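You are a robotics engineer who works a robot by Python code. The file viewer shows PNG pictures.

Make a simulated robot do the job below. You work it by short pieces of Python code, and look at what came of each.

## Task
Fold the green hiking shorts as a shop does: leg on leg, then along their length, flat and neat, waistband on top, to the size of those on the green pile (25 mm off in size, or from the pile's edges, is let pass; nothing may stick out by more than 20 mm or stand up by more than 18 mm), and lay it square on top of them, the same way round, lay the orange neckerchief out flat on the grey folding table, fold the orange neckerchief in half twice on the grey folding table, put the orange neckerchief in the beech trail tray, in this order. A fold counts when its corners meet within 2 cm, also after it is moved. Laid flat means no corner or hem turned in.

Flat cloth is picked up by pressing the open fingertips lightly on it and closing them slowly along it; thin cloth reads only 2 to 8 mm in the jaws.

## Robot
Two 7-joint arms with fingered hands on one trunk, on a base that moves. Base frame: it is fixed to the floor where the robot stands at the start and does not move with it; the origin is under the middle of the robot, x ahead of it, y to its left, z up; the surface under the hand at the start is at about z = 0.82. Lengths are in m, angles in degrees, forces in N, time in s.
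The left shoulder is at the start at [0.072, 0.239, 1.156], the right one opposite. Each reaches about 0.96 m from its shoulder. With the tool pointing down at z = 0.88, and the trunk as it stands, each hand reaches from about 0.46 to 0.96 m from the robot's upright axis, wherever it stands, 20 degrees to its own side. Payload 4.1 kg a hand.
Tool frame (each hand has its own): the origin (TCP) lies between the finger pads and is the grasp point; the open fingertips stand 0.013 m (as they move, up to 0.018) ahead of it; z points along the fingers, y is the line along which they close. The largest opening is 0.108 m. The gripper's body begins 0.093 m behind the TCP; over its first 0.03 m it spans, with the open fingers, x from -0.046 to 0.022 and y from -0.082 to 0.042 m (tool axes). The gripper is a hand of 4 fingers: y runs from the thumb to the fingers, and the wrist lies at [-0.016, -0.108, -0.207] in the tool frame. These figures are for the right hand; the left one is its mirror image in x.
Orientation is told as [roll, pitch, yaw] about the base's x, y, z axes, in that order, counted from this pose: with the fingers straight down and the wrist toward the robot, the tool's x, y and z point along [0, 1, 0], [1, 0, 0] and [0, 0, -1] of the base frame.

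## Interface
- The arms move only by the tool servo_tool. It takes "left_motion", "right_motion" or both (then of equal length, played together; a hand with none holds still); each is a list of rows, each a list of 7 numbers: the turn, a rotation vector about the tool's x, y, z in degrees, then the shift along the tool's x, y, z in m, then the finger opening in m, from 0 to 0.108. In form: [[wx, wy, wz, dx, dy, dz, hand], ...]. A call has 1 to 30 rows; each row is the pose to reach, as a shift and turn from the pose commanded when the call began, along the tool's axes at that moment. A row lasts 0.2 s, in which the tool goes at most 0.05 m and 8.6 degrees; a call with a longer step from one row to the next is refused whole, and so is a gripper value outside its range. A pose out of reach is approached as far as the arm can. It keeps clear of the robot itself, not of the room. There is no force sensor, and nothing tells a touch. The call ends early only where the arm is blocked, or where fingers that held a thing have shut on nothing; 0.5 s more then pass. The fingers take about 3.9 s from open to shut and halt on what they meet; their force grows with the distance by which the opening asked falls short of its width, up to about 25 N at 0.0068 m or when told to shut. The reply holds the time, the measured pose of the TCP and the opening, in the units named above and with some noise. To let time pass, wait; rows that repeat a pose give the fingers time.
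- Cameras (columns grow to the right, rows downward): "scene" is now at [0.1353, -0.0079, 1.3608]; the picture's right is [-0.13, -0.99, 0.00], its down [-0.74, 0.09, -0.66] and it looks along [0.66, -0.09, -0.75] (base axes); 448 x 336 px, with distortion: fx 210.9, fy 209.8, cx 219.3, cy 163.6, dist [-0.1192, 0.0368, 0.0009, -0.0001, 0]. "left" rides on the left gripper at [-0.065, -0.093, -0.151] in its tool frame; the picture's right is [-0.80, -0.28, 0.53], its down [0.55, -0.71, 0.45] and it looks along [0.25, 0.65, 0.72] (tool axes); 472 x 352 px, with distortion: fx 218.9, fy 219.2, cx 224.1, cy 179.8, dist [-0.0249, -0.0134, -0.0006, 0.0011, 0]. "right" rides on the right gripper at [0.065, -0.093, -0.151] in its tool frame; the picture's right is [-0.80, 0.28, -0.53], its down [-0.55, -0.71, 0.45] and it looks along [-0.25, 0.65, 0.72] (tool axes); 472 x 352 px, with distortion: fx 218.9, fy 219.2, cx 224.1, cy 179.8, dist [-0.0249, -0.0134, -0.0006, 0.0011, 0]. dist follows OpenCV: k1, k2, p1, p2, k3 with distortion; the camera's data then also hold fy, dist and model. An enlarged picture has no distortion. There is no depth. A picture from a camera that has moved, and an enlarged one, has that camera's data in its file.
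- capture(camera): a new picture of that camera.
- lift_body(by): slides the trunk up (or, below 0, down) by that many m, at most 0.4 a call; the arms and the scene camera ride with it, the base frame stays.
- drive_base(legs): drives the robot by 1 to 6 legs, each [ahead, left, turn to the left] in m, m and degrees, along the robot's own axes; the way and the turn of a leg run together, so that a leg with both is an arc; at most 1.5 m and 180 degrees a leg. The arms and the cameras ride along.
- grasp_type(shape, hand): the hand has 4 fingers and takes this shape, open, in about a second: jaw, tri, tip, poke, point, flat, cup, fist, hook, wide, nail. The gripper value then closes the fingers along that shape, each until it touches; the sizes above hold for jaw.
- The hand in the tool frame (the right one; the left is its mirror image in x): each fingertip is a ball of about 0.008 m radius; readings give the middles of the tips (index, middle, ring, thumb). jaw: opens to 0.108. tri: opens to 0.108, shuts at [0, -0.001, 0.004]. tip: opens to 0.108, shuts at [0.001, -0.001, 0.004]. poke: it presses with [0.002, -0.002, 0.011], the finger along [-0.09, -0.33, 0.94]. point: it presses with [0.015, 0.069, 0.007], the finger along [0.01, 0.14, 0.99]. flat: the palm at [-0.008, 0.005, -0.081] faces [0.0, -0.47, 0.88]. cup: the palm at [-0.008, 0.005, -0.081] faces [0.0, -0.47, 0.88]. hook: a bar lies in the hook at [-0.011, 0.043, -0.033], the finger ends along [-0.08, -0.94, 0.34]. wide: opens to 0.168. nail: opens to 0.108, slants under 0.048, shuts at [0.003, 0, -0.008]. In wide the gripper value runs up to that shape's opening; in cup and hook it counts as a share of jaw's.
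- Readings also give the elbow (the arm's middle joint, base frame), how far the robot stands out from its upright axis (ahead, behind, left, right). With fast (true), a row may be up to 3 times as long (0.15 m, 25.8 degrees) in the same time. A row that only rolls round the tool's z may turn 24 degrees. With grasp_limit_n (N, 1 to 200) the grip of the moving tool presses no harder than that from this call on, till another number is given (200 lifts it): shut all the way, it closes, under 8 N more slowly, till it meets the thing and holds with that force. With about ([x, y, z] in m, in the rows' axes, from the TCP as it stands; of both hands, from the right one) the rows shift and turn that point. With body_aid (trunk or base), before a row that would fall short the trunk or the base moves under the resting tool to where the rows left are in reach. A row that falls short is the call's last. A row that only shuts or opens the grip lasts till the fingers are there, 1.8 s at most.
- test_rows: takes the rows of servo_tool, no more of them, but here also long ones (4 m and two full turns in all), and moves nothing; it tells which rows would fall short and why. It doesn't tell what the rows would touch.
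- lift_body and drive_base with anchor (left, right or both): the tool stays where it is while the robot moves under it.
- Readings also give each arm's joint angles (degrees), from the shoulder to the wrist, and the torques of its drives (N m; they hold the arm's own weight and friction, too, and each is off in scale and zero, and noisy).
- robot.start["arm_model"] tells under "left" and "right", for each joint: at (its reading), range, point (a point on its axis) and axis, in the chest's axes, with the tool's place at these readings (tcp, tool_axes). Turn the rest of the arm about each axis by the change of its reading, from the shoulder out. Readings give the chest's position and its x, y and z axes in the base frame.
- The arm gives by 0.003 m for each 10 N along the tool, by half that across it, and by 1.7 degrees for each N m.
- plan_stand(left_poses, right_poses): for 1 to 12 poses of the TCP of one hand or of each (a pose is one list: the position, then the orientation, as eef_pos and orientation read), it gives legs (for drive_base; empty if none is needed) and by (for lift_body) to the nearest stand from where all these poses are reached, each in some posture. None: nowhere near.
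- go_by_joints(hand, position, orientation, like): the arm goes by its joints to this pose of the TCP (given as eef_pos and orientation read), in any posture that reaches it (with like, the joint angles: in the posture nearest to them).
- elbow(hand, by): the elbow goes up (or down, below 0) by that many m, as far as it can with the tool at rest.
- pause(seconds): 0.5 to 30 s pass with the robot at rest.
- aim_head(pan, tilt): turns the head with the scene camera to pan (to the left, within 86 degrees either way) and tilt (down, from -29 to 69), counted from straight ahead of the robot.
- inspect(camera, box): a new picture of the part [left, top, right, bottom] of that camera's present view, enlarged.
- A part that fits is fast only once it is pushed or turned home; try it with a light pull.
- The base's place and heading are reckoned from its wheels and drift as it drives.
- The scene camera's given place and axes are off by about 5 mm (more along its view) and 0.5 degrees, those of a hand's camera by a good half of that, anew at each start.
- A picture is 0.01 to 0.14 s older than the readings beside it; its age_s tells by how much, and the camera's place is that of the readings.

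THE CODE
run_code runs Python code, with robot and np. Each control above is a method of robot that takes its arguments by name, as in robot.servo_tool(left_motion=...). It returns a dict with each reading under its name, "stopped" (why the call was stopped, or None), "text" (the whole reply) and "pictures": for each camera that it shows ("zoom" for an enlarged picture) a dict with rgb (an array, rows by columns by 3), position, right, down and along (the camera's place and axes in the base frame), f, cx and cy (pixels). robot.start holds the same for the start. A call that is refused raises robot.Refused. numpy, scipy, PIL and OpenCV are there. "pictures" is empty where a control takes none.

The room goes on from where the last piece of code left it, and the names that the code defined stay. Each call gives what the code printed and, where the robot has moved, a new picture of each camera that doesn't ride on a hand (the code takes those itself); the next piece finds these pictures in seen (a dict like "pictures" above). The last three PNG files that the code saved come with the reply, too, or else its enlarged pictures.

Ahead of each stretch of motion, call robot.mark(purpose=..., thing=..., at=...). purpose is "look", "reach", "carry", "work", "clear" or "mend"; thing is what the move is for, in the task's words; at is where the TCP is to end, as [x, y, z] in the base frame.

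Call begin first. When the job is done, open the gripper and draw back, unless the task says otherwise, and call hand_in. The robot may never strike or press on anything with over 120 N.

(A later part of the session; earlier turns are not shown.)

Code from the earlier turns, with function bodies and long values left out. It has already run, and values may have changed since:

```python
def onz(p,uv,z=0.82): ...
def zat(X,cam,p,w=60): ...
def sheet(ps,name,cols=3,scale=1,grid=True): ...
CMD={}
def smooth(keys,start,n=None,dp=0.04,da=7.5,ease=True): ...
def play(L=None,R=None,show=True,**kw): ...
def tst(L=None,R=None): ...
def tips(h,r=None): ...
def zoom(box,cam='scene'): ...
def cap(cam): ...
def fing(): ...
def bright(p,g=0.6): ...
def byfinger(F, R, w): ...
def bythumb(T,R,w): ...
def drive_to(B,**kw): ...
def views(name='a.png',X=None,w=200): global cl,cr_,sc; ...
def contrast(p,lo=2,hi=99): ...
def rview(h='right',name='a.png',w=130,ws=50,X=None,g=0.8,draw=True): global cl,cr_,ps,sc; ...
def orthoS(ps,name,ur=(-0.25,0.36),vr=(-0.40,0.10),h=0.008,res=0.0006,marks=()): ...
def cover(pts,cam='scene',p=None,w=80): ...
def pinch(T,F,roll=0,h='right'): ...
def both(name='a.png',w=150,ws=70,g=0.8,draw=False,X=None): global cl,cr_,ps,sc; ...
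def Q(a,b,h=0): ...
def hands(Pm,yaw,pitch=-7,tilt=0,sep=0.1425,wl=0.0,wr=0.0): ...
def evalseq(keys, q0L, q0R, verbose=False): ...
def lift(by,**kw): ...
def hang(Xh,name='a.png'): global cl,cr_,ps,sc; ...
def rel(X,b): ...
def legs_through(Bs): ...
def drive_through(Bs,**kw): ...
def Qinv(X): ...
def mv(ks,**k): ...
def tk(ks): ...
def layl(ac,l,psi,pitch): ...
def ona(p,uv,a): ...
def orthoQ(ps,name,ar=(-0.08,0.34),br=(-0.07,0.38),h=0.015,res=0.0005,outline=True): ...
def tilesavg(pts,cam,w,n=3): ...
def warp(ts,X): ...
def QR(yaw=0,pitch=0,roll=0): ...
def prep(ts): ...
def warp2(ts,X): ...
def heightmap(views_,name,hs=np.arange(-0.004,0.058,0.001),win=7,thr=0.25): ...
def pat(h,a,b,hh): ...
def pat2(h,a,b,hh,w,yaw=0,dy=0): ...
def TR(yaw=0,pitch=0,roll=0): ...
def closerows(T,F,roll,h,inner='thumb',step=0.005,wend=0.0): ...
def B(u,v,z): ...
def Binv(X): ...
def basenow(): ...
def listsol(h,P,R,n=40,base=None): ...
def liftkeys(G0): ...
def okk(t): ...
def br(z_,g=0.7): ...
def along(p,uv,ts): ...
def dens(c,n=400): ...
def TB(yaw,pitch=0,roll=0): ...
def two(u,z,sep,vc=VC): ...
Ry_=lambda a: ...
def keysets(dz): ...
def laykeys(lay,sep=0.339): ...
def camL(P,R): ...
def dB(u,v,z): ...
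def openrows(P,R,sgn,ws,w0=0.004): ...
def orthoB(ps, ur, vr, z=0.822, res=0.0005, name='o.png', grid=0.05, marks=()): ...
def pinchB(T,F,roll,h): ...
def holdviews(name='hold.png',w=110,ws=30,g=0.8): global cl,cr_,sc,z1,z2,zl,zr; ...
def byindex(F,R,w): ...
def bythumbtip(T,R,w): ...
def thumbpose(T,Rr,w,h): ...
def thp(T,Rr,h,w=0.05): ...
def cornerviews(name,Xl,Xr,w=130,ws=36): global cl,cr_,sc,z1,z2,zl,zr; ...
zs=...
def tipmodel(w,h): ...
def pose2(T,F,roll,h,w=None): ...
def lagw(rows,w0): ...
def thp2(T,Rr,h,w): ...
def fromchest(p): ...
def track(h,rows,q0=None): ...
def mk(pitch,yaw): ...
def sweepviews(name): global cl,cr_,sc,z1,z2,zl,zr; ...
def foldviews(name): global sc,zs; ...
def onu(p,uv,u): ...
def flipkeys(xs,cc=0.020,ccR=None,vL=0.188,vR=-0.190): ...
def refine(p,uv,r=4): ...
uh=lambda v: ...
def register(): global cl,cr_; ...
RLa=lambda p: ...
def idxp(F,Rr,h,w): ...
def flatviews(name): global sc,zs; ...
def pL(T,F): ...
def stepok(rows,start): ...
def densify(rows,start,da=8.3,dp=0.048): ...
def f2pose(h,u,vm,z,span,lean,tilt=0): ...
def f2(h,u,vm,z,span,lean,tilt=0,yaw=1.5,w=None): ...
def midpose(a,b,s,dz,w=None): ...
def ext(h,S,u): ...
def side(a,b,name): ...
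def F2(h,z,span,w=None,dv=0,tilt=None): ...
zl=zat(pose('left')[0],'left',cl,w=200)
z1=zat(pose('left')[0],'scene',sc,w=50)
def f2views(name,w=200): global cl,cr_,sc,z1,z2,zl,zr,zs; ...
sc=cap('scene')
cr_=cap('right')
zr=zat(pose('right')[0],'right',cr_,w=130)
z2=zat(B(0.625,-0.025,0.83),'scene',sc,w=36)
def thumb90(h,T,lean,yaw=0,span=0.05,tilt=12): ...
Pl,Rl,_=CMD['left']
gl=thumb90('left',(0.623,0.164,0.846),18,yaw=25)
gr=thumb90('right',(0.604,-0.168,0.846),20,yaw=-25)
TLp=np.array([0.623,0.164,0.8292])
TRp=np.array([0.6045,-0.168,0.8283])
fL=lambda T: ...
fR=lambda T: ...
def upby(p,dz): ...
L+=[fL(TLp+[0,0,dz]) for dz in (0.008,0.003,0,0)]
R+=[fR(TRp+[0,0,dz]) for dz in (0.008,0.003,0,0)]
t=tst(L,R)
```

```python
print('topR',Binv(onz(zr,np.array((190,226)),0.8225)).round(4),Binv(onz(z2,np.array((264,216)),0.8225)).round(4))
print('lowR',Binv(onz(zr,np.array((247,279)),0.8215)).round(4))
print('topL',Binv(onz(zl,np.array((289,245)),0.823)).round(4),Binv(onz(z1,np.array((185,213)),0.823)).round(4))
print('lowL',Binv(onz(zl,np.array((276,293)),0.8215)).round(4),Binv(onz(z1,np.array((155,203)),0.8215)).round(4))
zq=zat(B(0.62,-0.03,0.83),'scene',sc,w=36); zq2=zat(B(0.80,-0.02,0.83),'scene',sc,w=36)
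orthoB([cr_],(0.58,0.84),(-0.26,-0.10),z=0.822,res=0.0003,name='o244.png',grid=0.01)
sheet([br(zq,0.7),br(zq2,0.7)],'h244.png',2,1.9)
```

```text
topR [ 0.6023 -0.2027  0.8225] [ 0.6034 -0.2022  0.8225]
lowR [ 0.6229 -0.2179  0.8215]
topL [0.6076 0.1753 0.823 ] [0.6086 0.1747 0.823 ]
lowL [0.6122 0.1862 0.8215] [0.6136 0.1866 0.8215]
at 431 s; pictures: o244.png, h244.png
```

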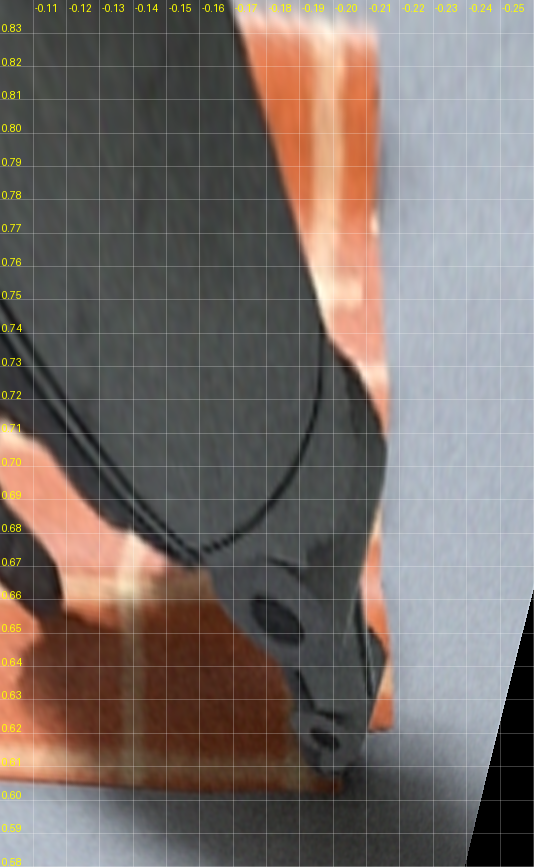

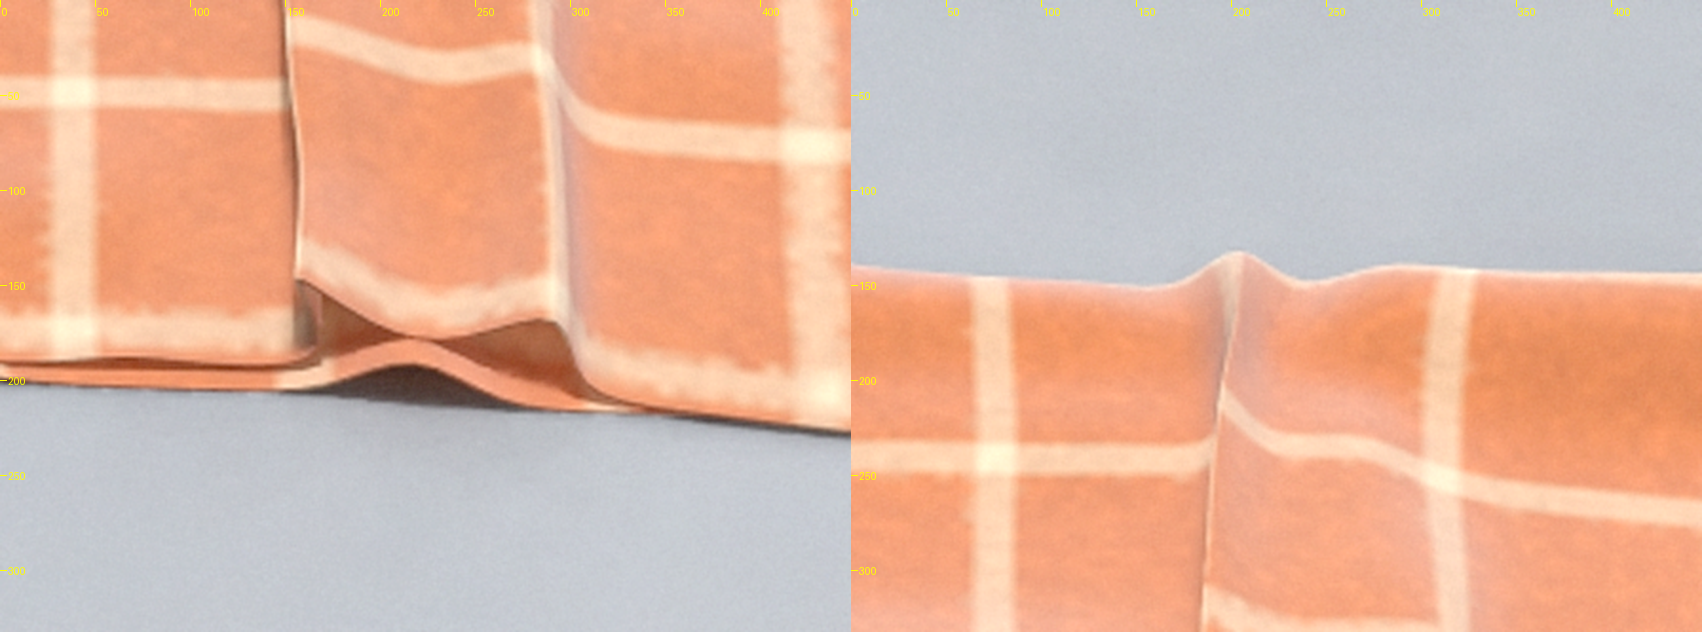

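```python
fR=lambda T:thumb90('right',T,14,yaw=-25,span=0.086,tilt=3.5)
TRq=np.array([0.6105,-0.186,0.8289])
R=[upby(CMD['right'],0.006),fR(TRq+[0.001,-0.007,0.009]),fR(TRq+[0,0,0.008]),fR(TRq+[0,0,0.003]),fR(TRq),fR(TRq)]
for s in (0.1,0.25,0.42,0.6,0.78,0.92,1):
    R.append(fR(TRq+np.array([0.010,-0.021,0])*s))
t=tst(None,R); print(t)
if okk(t):
    robot.mark(purpose='mend',thing='orange neckerchief',at=[float(x) for x in R[-1][0]])
    r=play(None,R)
    for h in ('left','right'): print(h,[Binv(x).round(4) for x in tips(h)[[3,0]]])
    flatviews('245.png'); cornerviews('h245.png',B(0.625,0.16,0.825),B(0.62,-0.2,0.825),w=170,ws=45)
```

```text
every row is in reach
t 434.0 stopped None base [0.0597, 0.3012, -11.3] chest [0.0615, 0.303, 1.1594]
  left [0.7108, 0.2981, 0.8362] [14.0, -6.1, -73.4] w 0.0723 q [48.3, 53.7, -61.7, 115.5, 46.0, -46.7, 10.4]
  right [0.6491, 0.0146, 0.8352] [-13.7, -4.8, 50.6] w 0.07 q [82.4, 63.8, -113.5, 111.7, 19.2, -15.4, 55.1]
  err right [-0.0013  0.0015  0.0009] [-0.1  0.1 -0.1]
["right joints allow a turn about the tool's z of: [140.0, -310.0]"]
left [array([0.6237, 0.1653, 0.8298]), array([0.6607, 0.0863, 0.8373])]
right [array([ 0.6178, -0.2065,  0.8299]), array([ 0.655 , -0.1277,  0.8351])]
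at 434 s; pictures: scene, o245.png, h245.png
```

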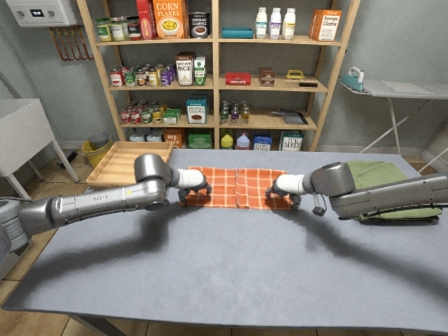

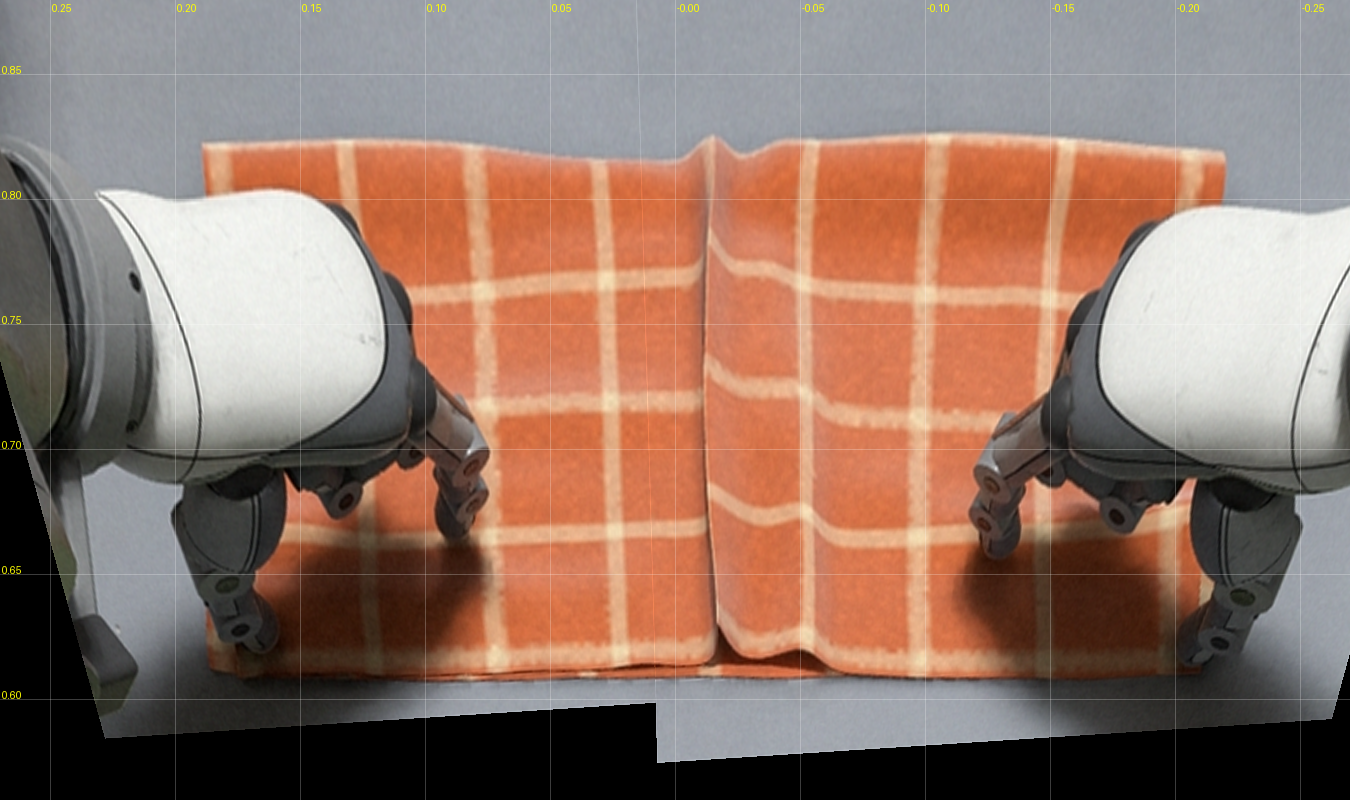

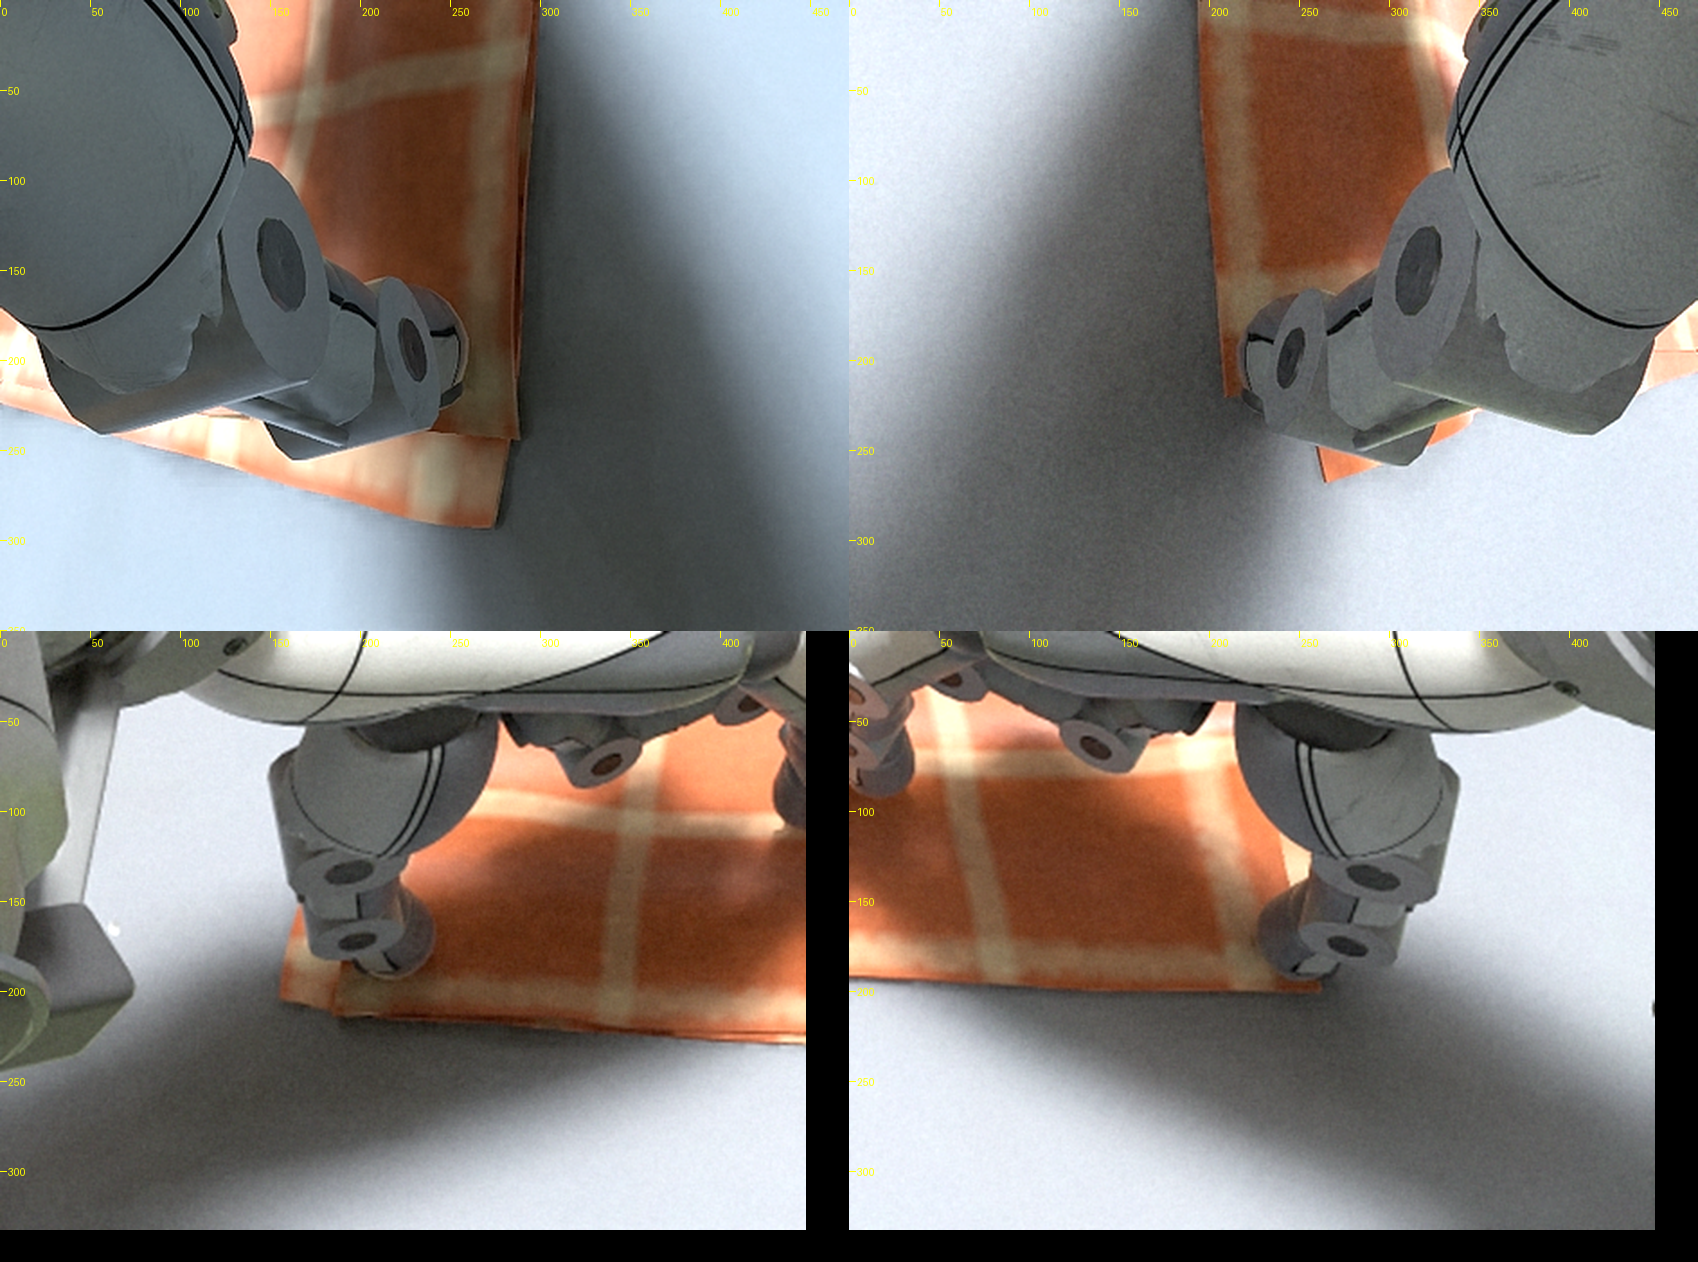

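```python
fL=lambda T:thumb90('left',T,-2,yaw=25,span=0.086,tilt=3.5); fR=lambda T:thumb90('right',T,-2,yaw=-25,span=0.086,tilt=3.5)
A_L=np.array([0.636,0.138,0.8296]); A_R=np.array([0.641,-0.170,0.8296])
L=[upby(CMD['left'],0.007)]; R=[upby(CMD['right'],0.007)]
L+=smooth([fL(A_L+[0,0,0.012])],L[-1],n=4); R+=smooth([fR(A_R+[0,0,0.012])],R[-1],n=4)
L+=[fL(A_L+[0,0,dz]) for dz in (0.006,0.001,0)]; R+=[fR(A_R+[0,0,dz]) for dz in (0.006,0.001,0)]
for s in (0.08,0.2,0.36,0.52,0.68,0.82,0.94,1):
    L.append(fL(A_L+np.array([0.002,0.024,0])*s)); R.append(fR(A_R+np.array([0.008,-0.026,0])*s))
t=tst(L,R); print(t)
if okk(t):
    robot.mark(purpose='mend',thing='orange neckerchief',at=[float(x) for x in R[-1][0]])
    r=play(L,R)
    for h in ('left','right'): print(h,[Binv(x).round(4) for x in tips(h)[[3,0]]])
    flatviews('246.png'); cornerviews('h246.png',B(0.625,0.17,0.825),B(0.63,-0.205,0.825),w=170,ws=45)
```

```text
every row is in reach
t 437.7 stopped None base [0.0597, 0.3012, -11.3] chest [0.062, 0.3029, 1.1595]
  left [0.726, 0.2927, 0.836] [-2.1, -3.9, -73.1] w 0.0746 q [55.8, 52.5, -61.5, 104.1, 77.2, -46.9, -2.9]
  right [0.6802, 0.0179, 0.8365] [2.3, -3.9, 50.0] w 0.0716 q [98.2, 52.5, -135.4, 97.3, 39.5, 12.1, 58.1]
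  err left [ 0.0011 -0.0002  0.0002] [ 0.2 -0.1 -0.1]
  err right [-0.001   0.0002  0.0007] [-0.1  0.1 -0.4]
["left joints allow a turn about the tool's z of: [170.0, -160.0]", "right joints allow a turn about the tool's z of: [170.0, -360.0]"]
left [array([0.6386, 0.1623, 0.8307]), array([0.676 , 0.0836, 0.8352])]
right [array([ 0.6478, -0.1952,  0.8312]), array([ 0.6844, -0.1181,  0.8357])]
at 438 s; pictures: scene, o246.png, h246.png
```

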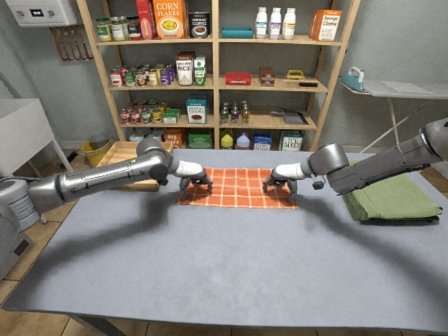

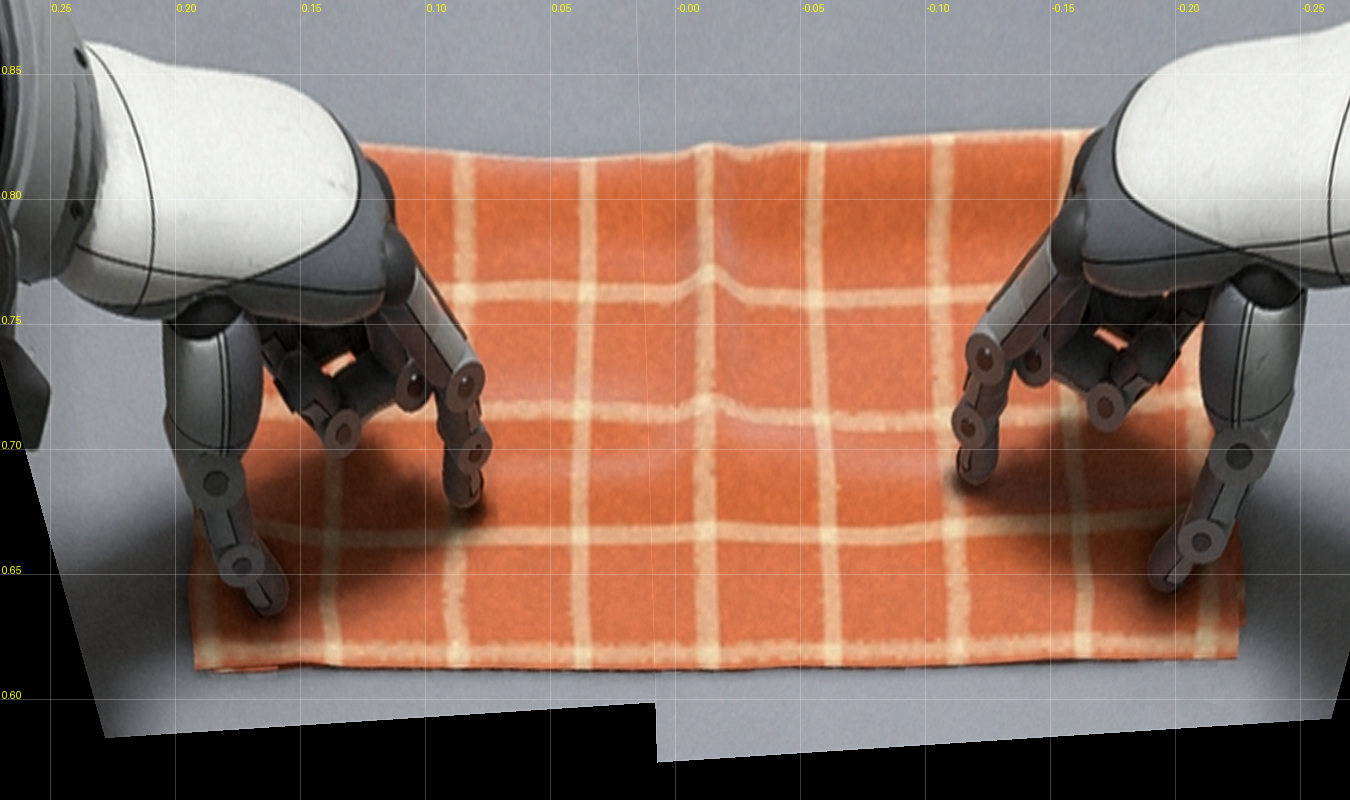

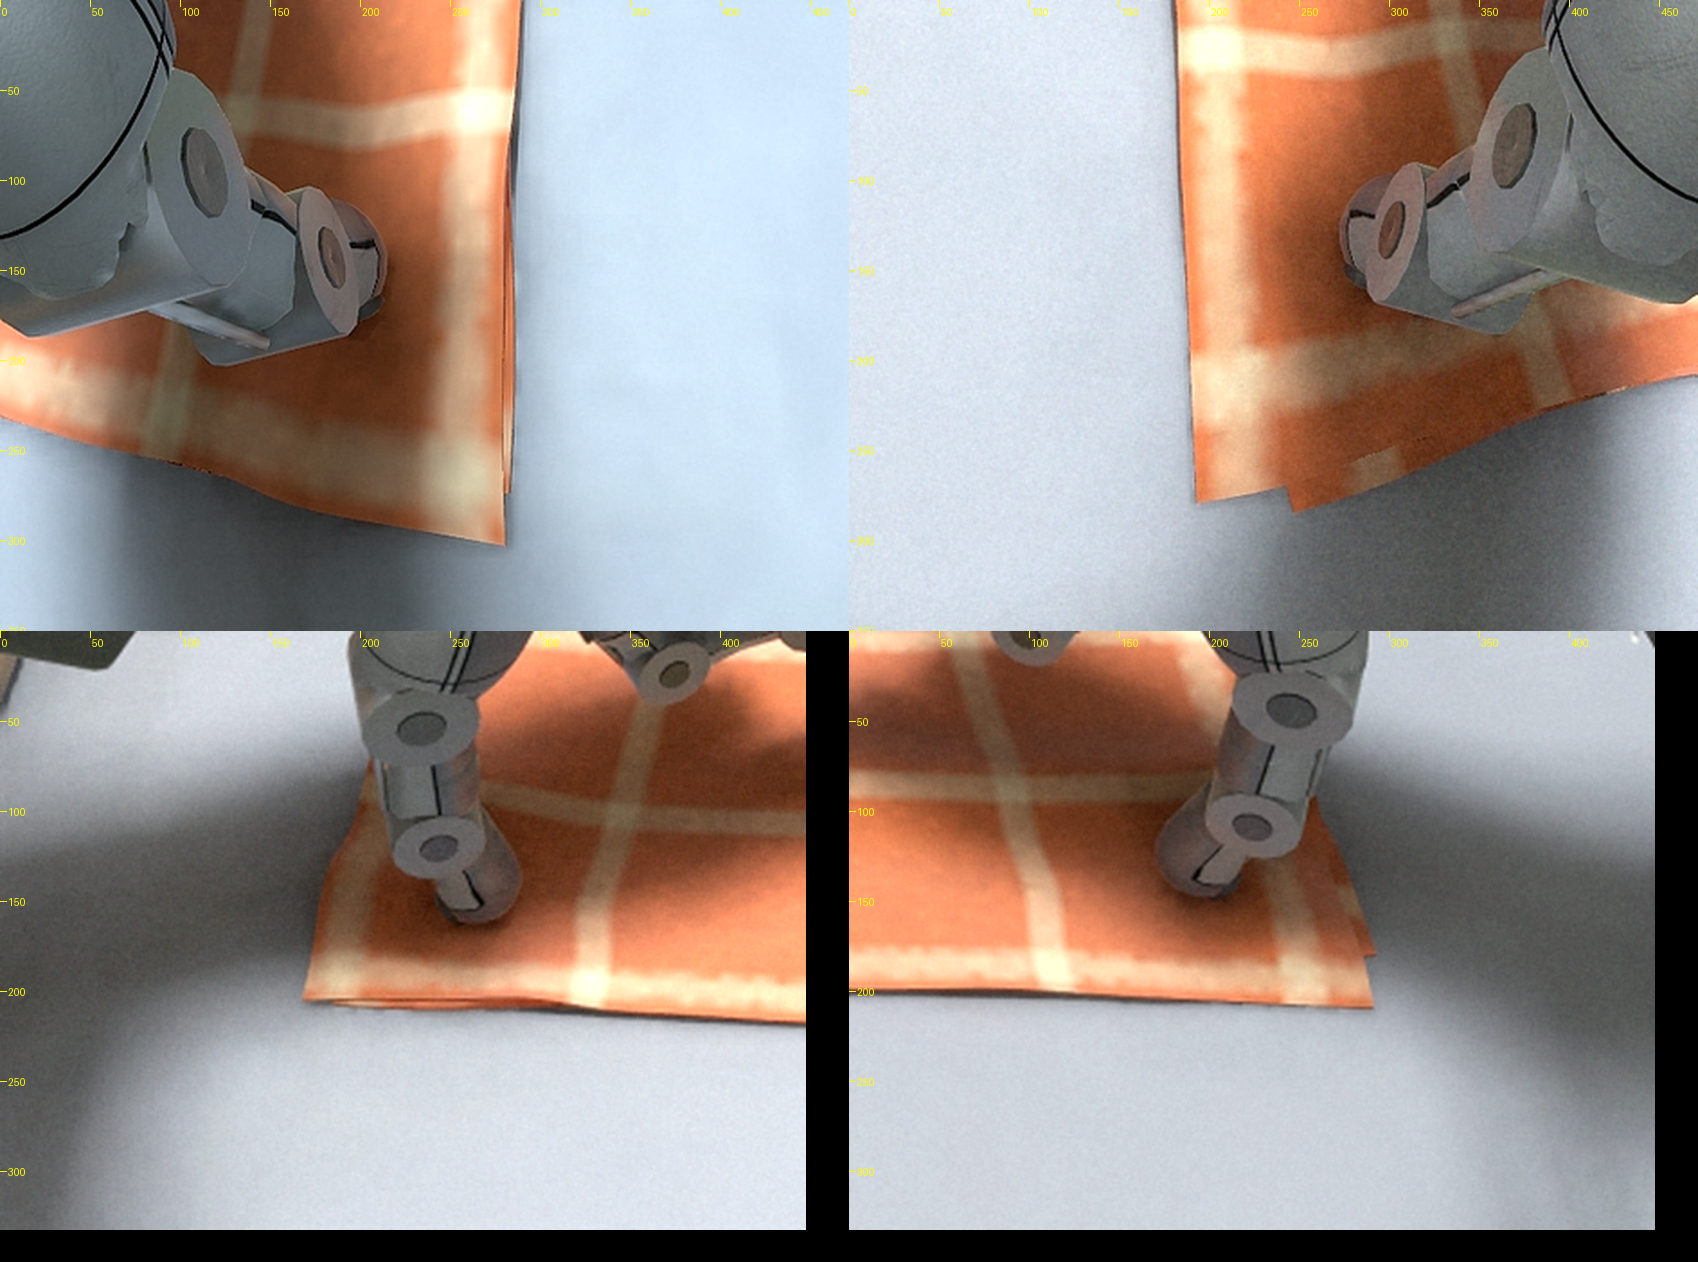

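```python
B_L=A_L+np.array([0.002,0.024,0]); B_R=A_R+np.array([0.008,-0.026,0])
L=[];R=[]
for s in (0.06,0.2,0.4,0.6,0.8,0.94,1):
    L.append(fL(B_L+np.array([-0.06,-0.003,0])*s)); R.append(fR(B_R+np.array([-0.06,0.003,0])*s))
C_L=B_L+np.array([-0.06,-0.003,0]); C_R=B_R+np.array([-0.06,0.003,0])
for s in (0.1,0.25,0.45,0.65,0.85,1):
    L.append(fL(C_L+np.array([0,-0.016,0])*s)); R.append(fR(C_R+np.array([-0.003,0.016,0])*s))
t=tst(L,R); print(t)
def flatviews(name,ur=(0.50,0.82)):
    global sc,zs
    sc=cap('scene'); zs=[zoom([160,162,244,225],'scene'),zoom([232,167,316,230],'scene')]
    orthoB(zs,ur,(-0.27,0.27),z=0.8235,res=0.0004,name='o'+name)
if okk(t):
    robot.mark(purpose='work',thing='orange neckerchief',at=[float(x) for x in R[-1][0]])
    r=play(L,R)
    for h in ('left','right'): print(h,[Binv(x).round(4) for x in tips(h)[[3,0]]])
    flatviews('247.png'); zq=zat(B(0.57,-0.02,0.835),'scene',sc,w=40); zq2=zat(B(0.74,-0.02,0.835),'scene',sc,w=40); sheet([br(zq,0.7),br(zq2,0.7)],'h247.png',2,1.9)
```

```text
every row is in reach
t 440.8 stopped None base [0.0597, 0.3012, -11.3] chest [0.0619, 0.3027, 1.1597]
  left [0.6639, 0.2861, 0.8356] [-2.0, -3.8, -73.2] w 0.0726 q [52.1, 54.8, -62.4, 116.1, 66.4, -47.3, 9.1]
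  right [0.6222, 0.0481, 0.8363] [2.3, -3.8, 50.1] w 0.0703 q [93.1, 59.6, -125.9, 111.0, 35.6, -1.4, 56.0]
  err left [ 0.0015  0.0001 -0.0002] [ 0.3 -0.2 -0.2]
  err right [-0.0009 -0.0006  0.0005] [-0.1  0.2 -0.3]
["left joints allow a turn about the tool's z of: [190.0, -150.0]", "right joints allow a turn about the tool's z of: [150.0, -360.0]"]
left [array([0.579 , 0.143 , 0.8297]), array([0.6163, 0.0649, 0.8347])]
right [array([ 0.5844, -0.1783,  0.8299]), array([ 0.6215, -0.0998,  0.8354])]
at 441 s; pictures: scene, o247.png, h247.png
```

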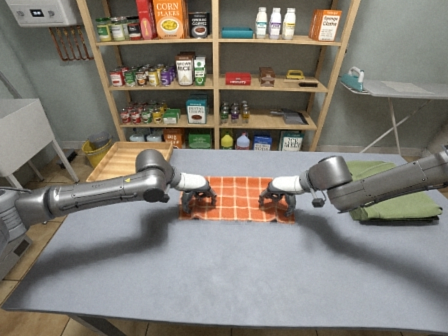

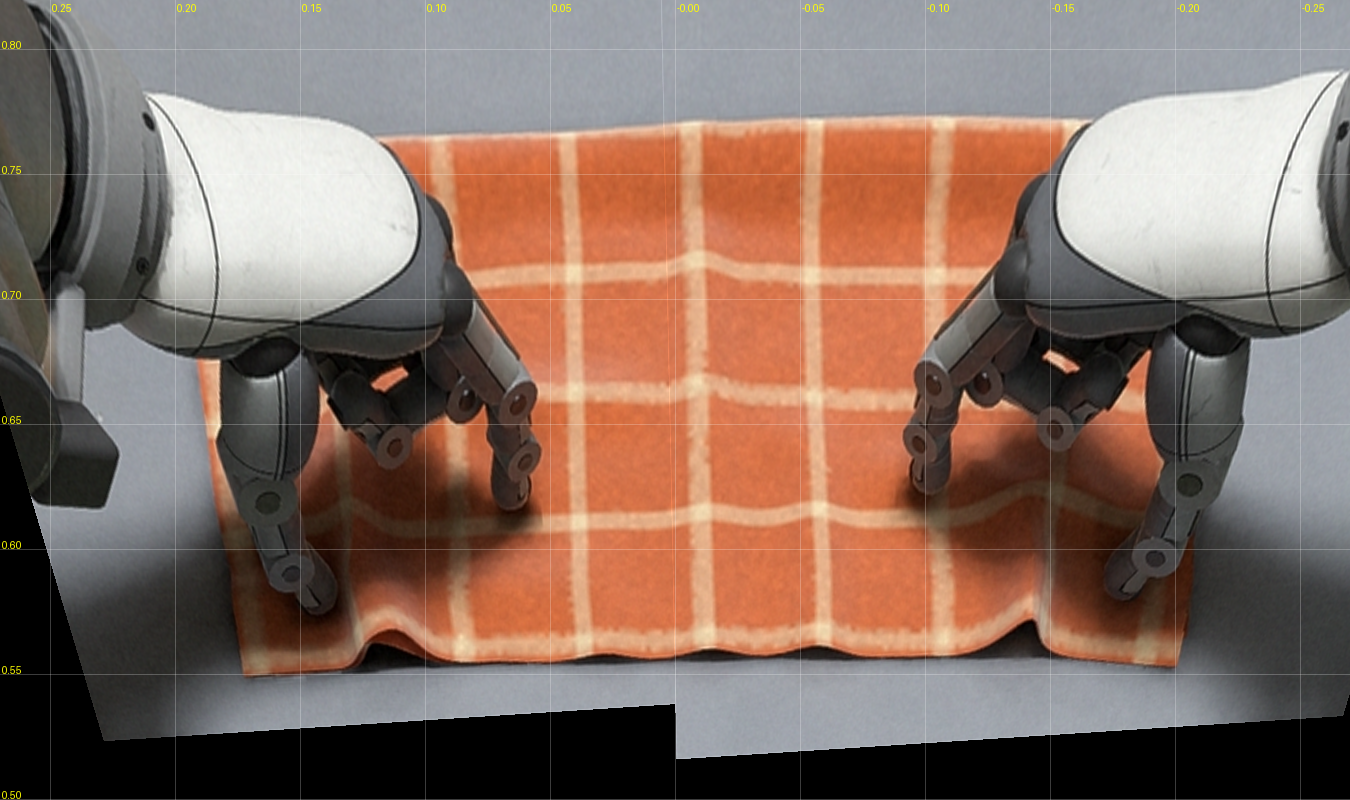

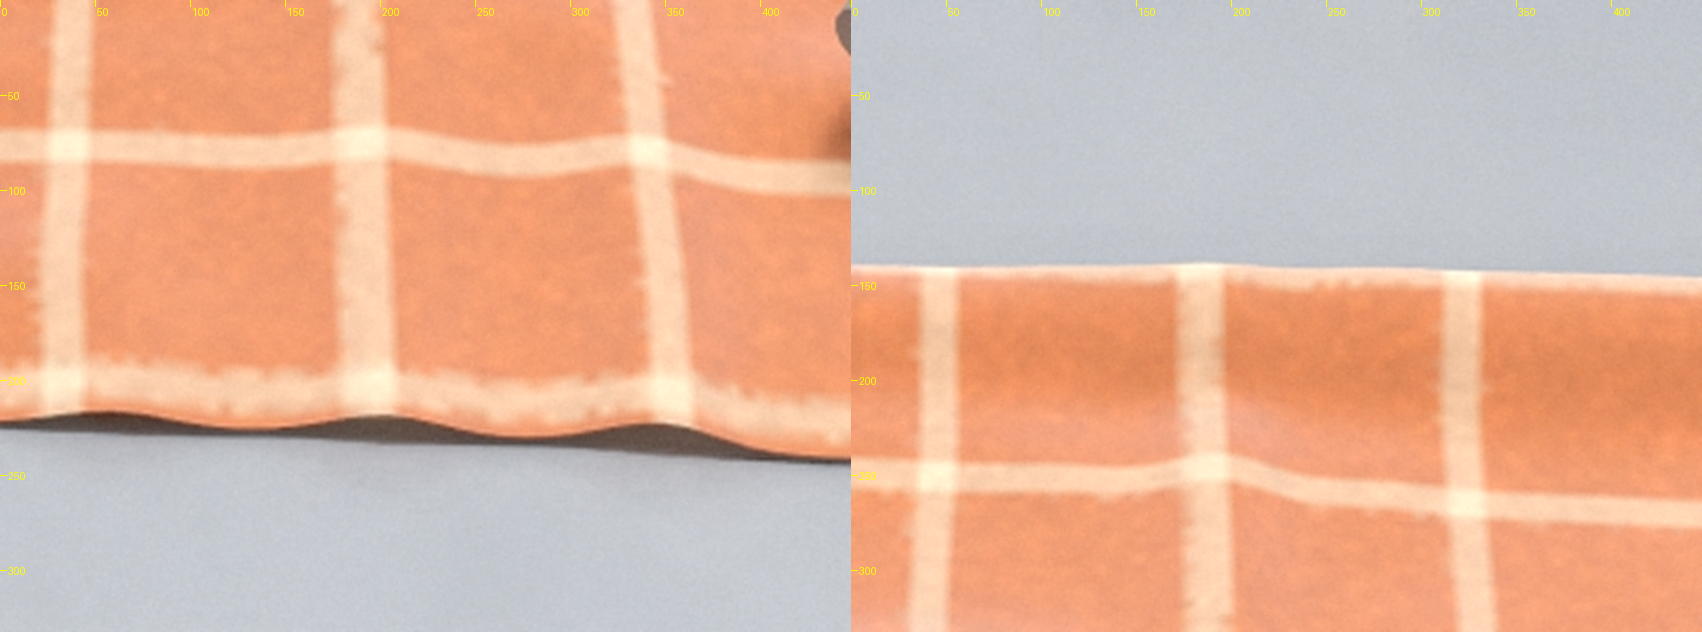

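```python
flatviews('a1.png',ur=(0.50,0.82))
sheet([br(sc,0.9)],'a1s.png',1,2.2)
```

```text
at 441 s; pictures: oa1.png, a1s.png
```

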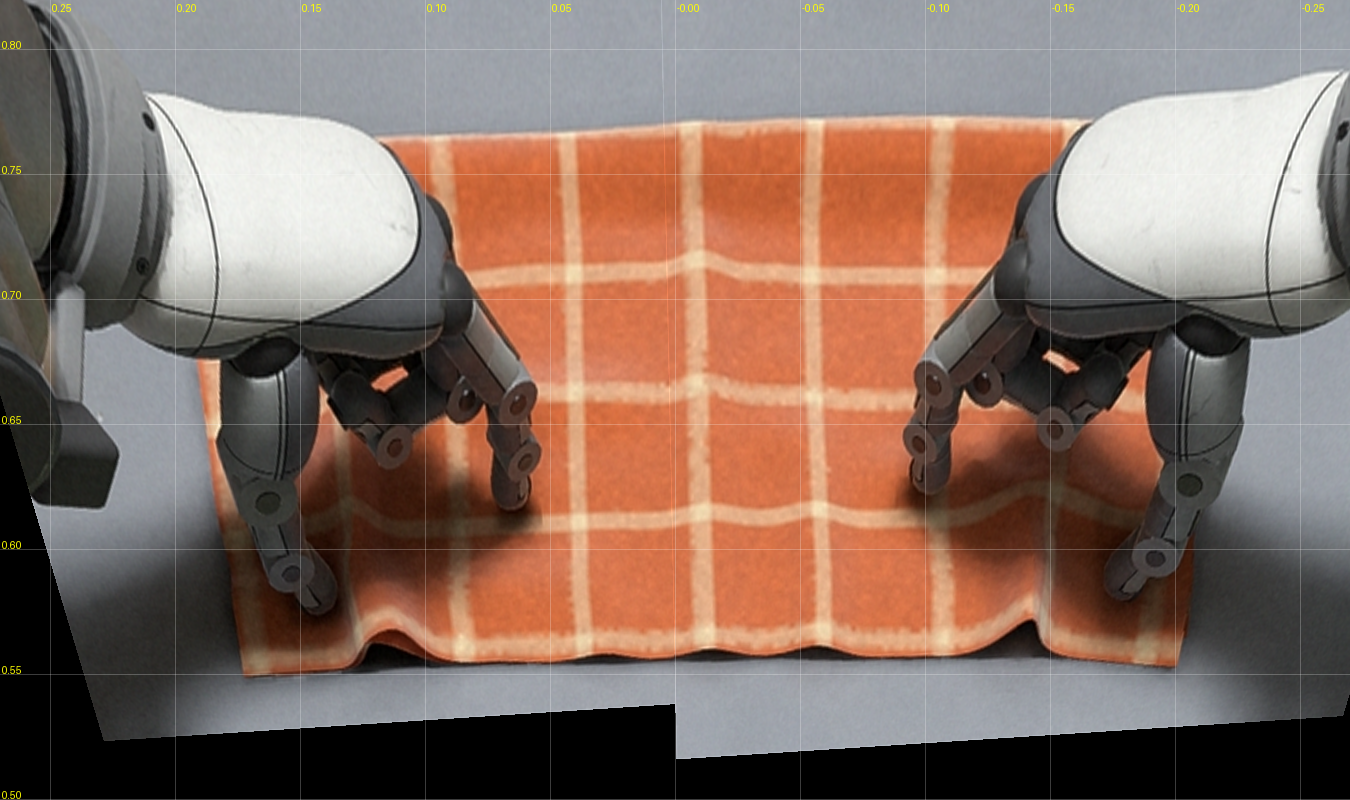

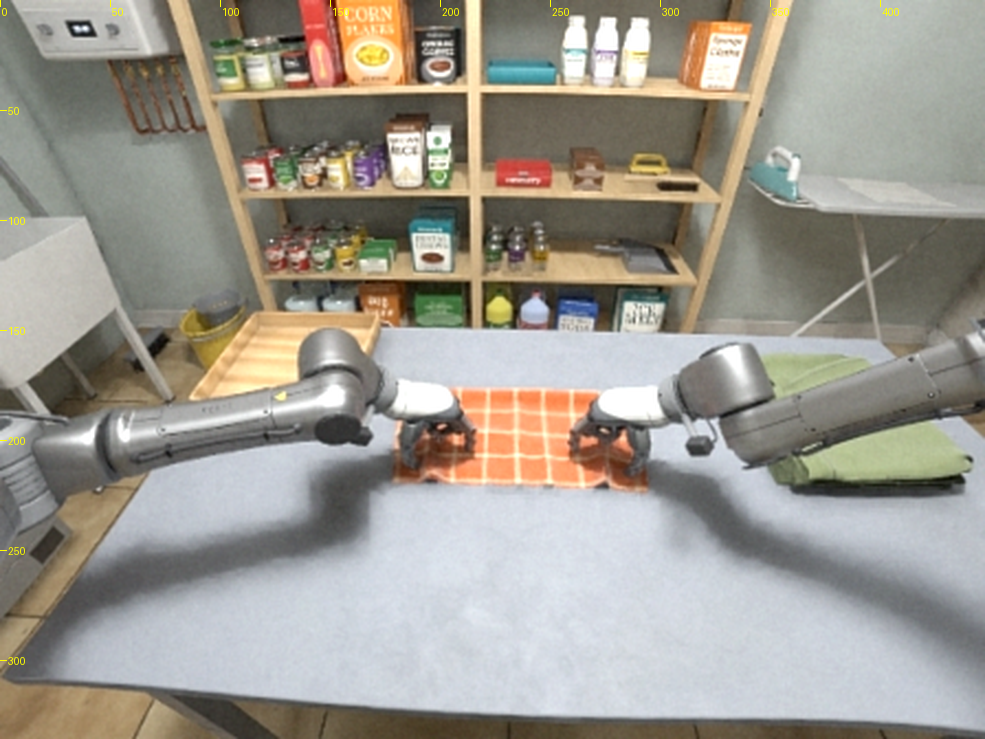

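```python
def idx90(h,F,lean=-2,yaw=45,span=0.086,tilt=-4):
    s=1 if h=='left' else -1
    d=np.array([np.sin(np.radians(yaw)),-s*np.cos(np.radians(yaw)),0])*span*np.cos(np.radians(tilt))+np.array([0,0,span*np.sin(np.radians(tilt))])
    F=np.array(F,float); return pose2(F-d,F,-lean,h)
IL=np.array([0.587,-0.017+0.058,0.8296]); IR=np.array([0.589,-0.017-0.058,0.8296])
pl=idx90('left',IL+[0,0,0.010]); pr=idx90('right',IR+[0,0,0.010])
L=smooth([upby(CMD['left'],0.014),midpose(CMD['left'],pl,0.5,0.024),pl],CMD['left'],n=8)
R=smooth([upby(CMD['right'],0.014),midpose(CMD['right'],pr,0.5,0.024),pr],CMD['right'],n=8)
t=tst(L,R); print(t)
print([Binv(x[0]).round(3) for x in (pl,pr)])
for h,rows in(('left',L),('right',R)):
    tr=track(h,rows); print(h,tr[-1][0].round(0),min(x[1] for x in tr).round(3))
if okk(t):
    robot.mark(purpose='work',thing='orange neckerchief',at=[float(x) for x in pl[0]])
    play(L,R)
    print([ [Binv(x).round(4) for x in (tips(h)[0],tips(h)[3])] for h in('left','right')])
    flatviews('a2.png')
    cornerviews('a2c.png',B(0.565,-0.017,0.825),B(0.565,-0.017,0.825),w=200,ws=60)
```

```text
every row is in reach
[array([0.555, 0.069, 0.846]), array([ 0.557, -0.103,  0.846])]
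left [ 52.  49. -64. 125.  46. -67.  45.] 0.992
right [  91.   59. -117.  125.   34.  -32.   77.] 0.961
t 443.0 stopped None base [0.0597, 0.3012, -11.3] chest [0.0623, 0.3025, 1.1597]
  left [0.6187, 0.2603, 0.8454] [-1.8, 3.4, -53.2] w 0.0746 q [51.5, 48.3, -63.4, 125.1, 45.4, -67.6, 44.5]
  right [0.5851, 0.09, 0.8455] [1.8, 3.7, 30.4] w 0.0709 q [90.3, 58.6, -116.3, 124.5, 33.7, -32.3, 76.7]
  err left [ 0.0009 -0.0002 -0.0008] [-0.  -0.  -0.2]
  err right [-0.0008 -0.0006 -0.0007] [-0.1  0.2  0. ]
["left joints allow a turn about the tool's z of: [220.0, -120.0]", "right joints allow a turn about the tool's z of: [120.0, -40.0]"]
[[array([0.5887, 0.0405, 0.839 ]), array([0.5273, 0.1024, 0.8442])], [array([ 0.5883, -0.0754,  0.8389]), array([ 0.5269, -0.1368,  0.8449])]]
at 443 s; pictures: scene, oa2.png, a2c.png
```

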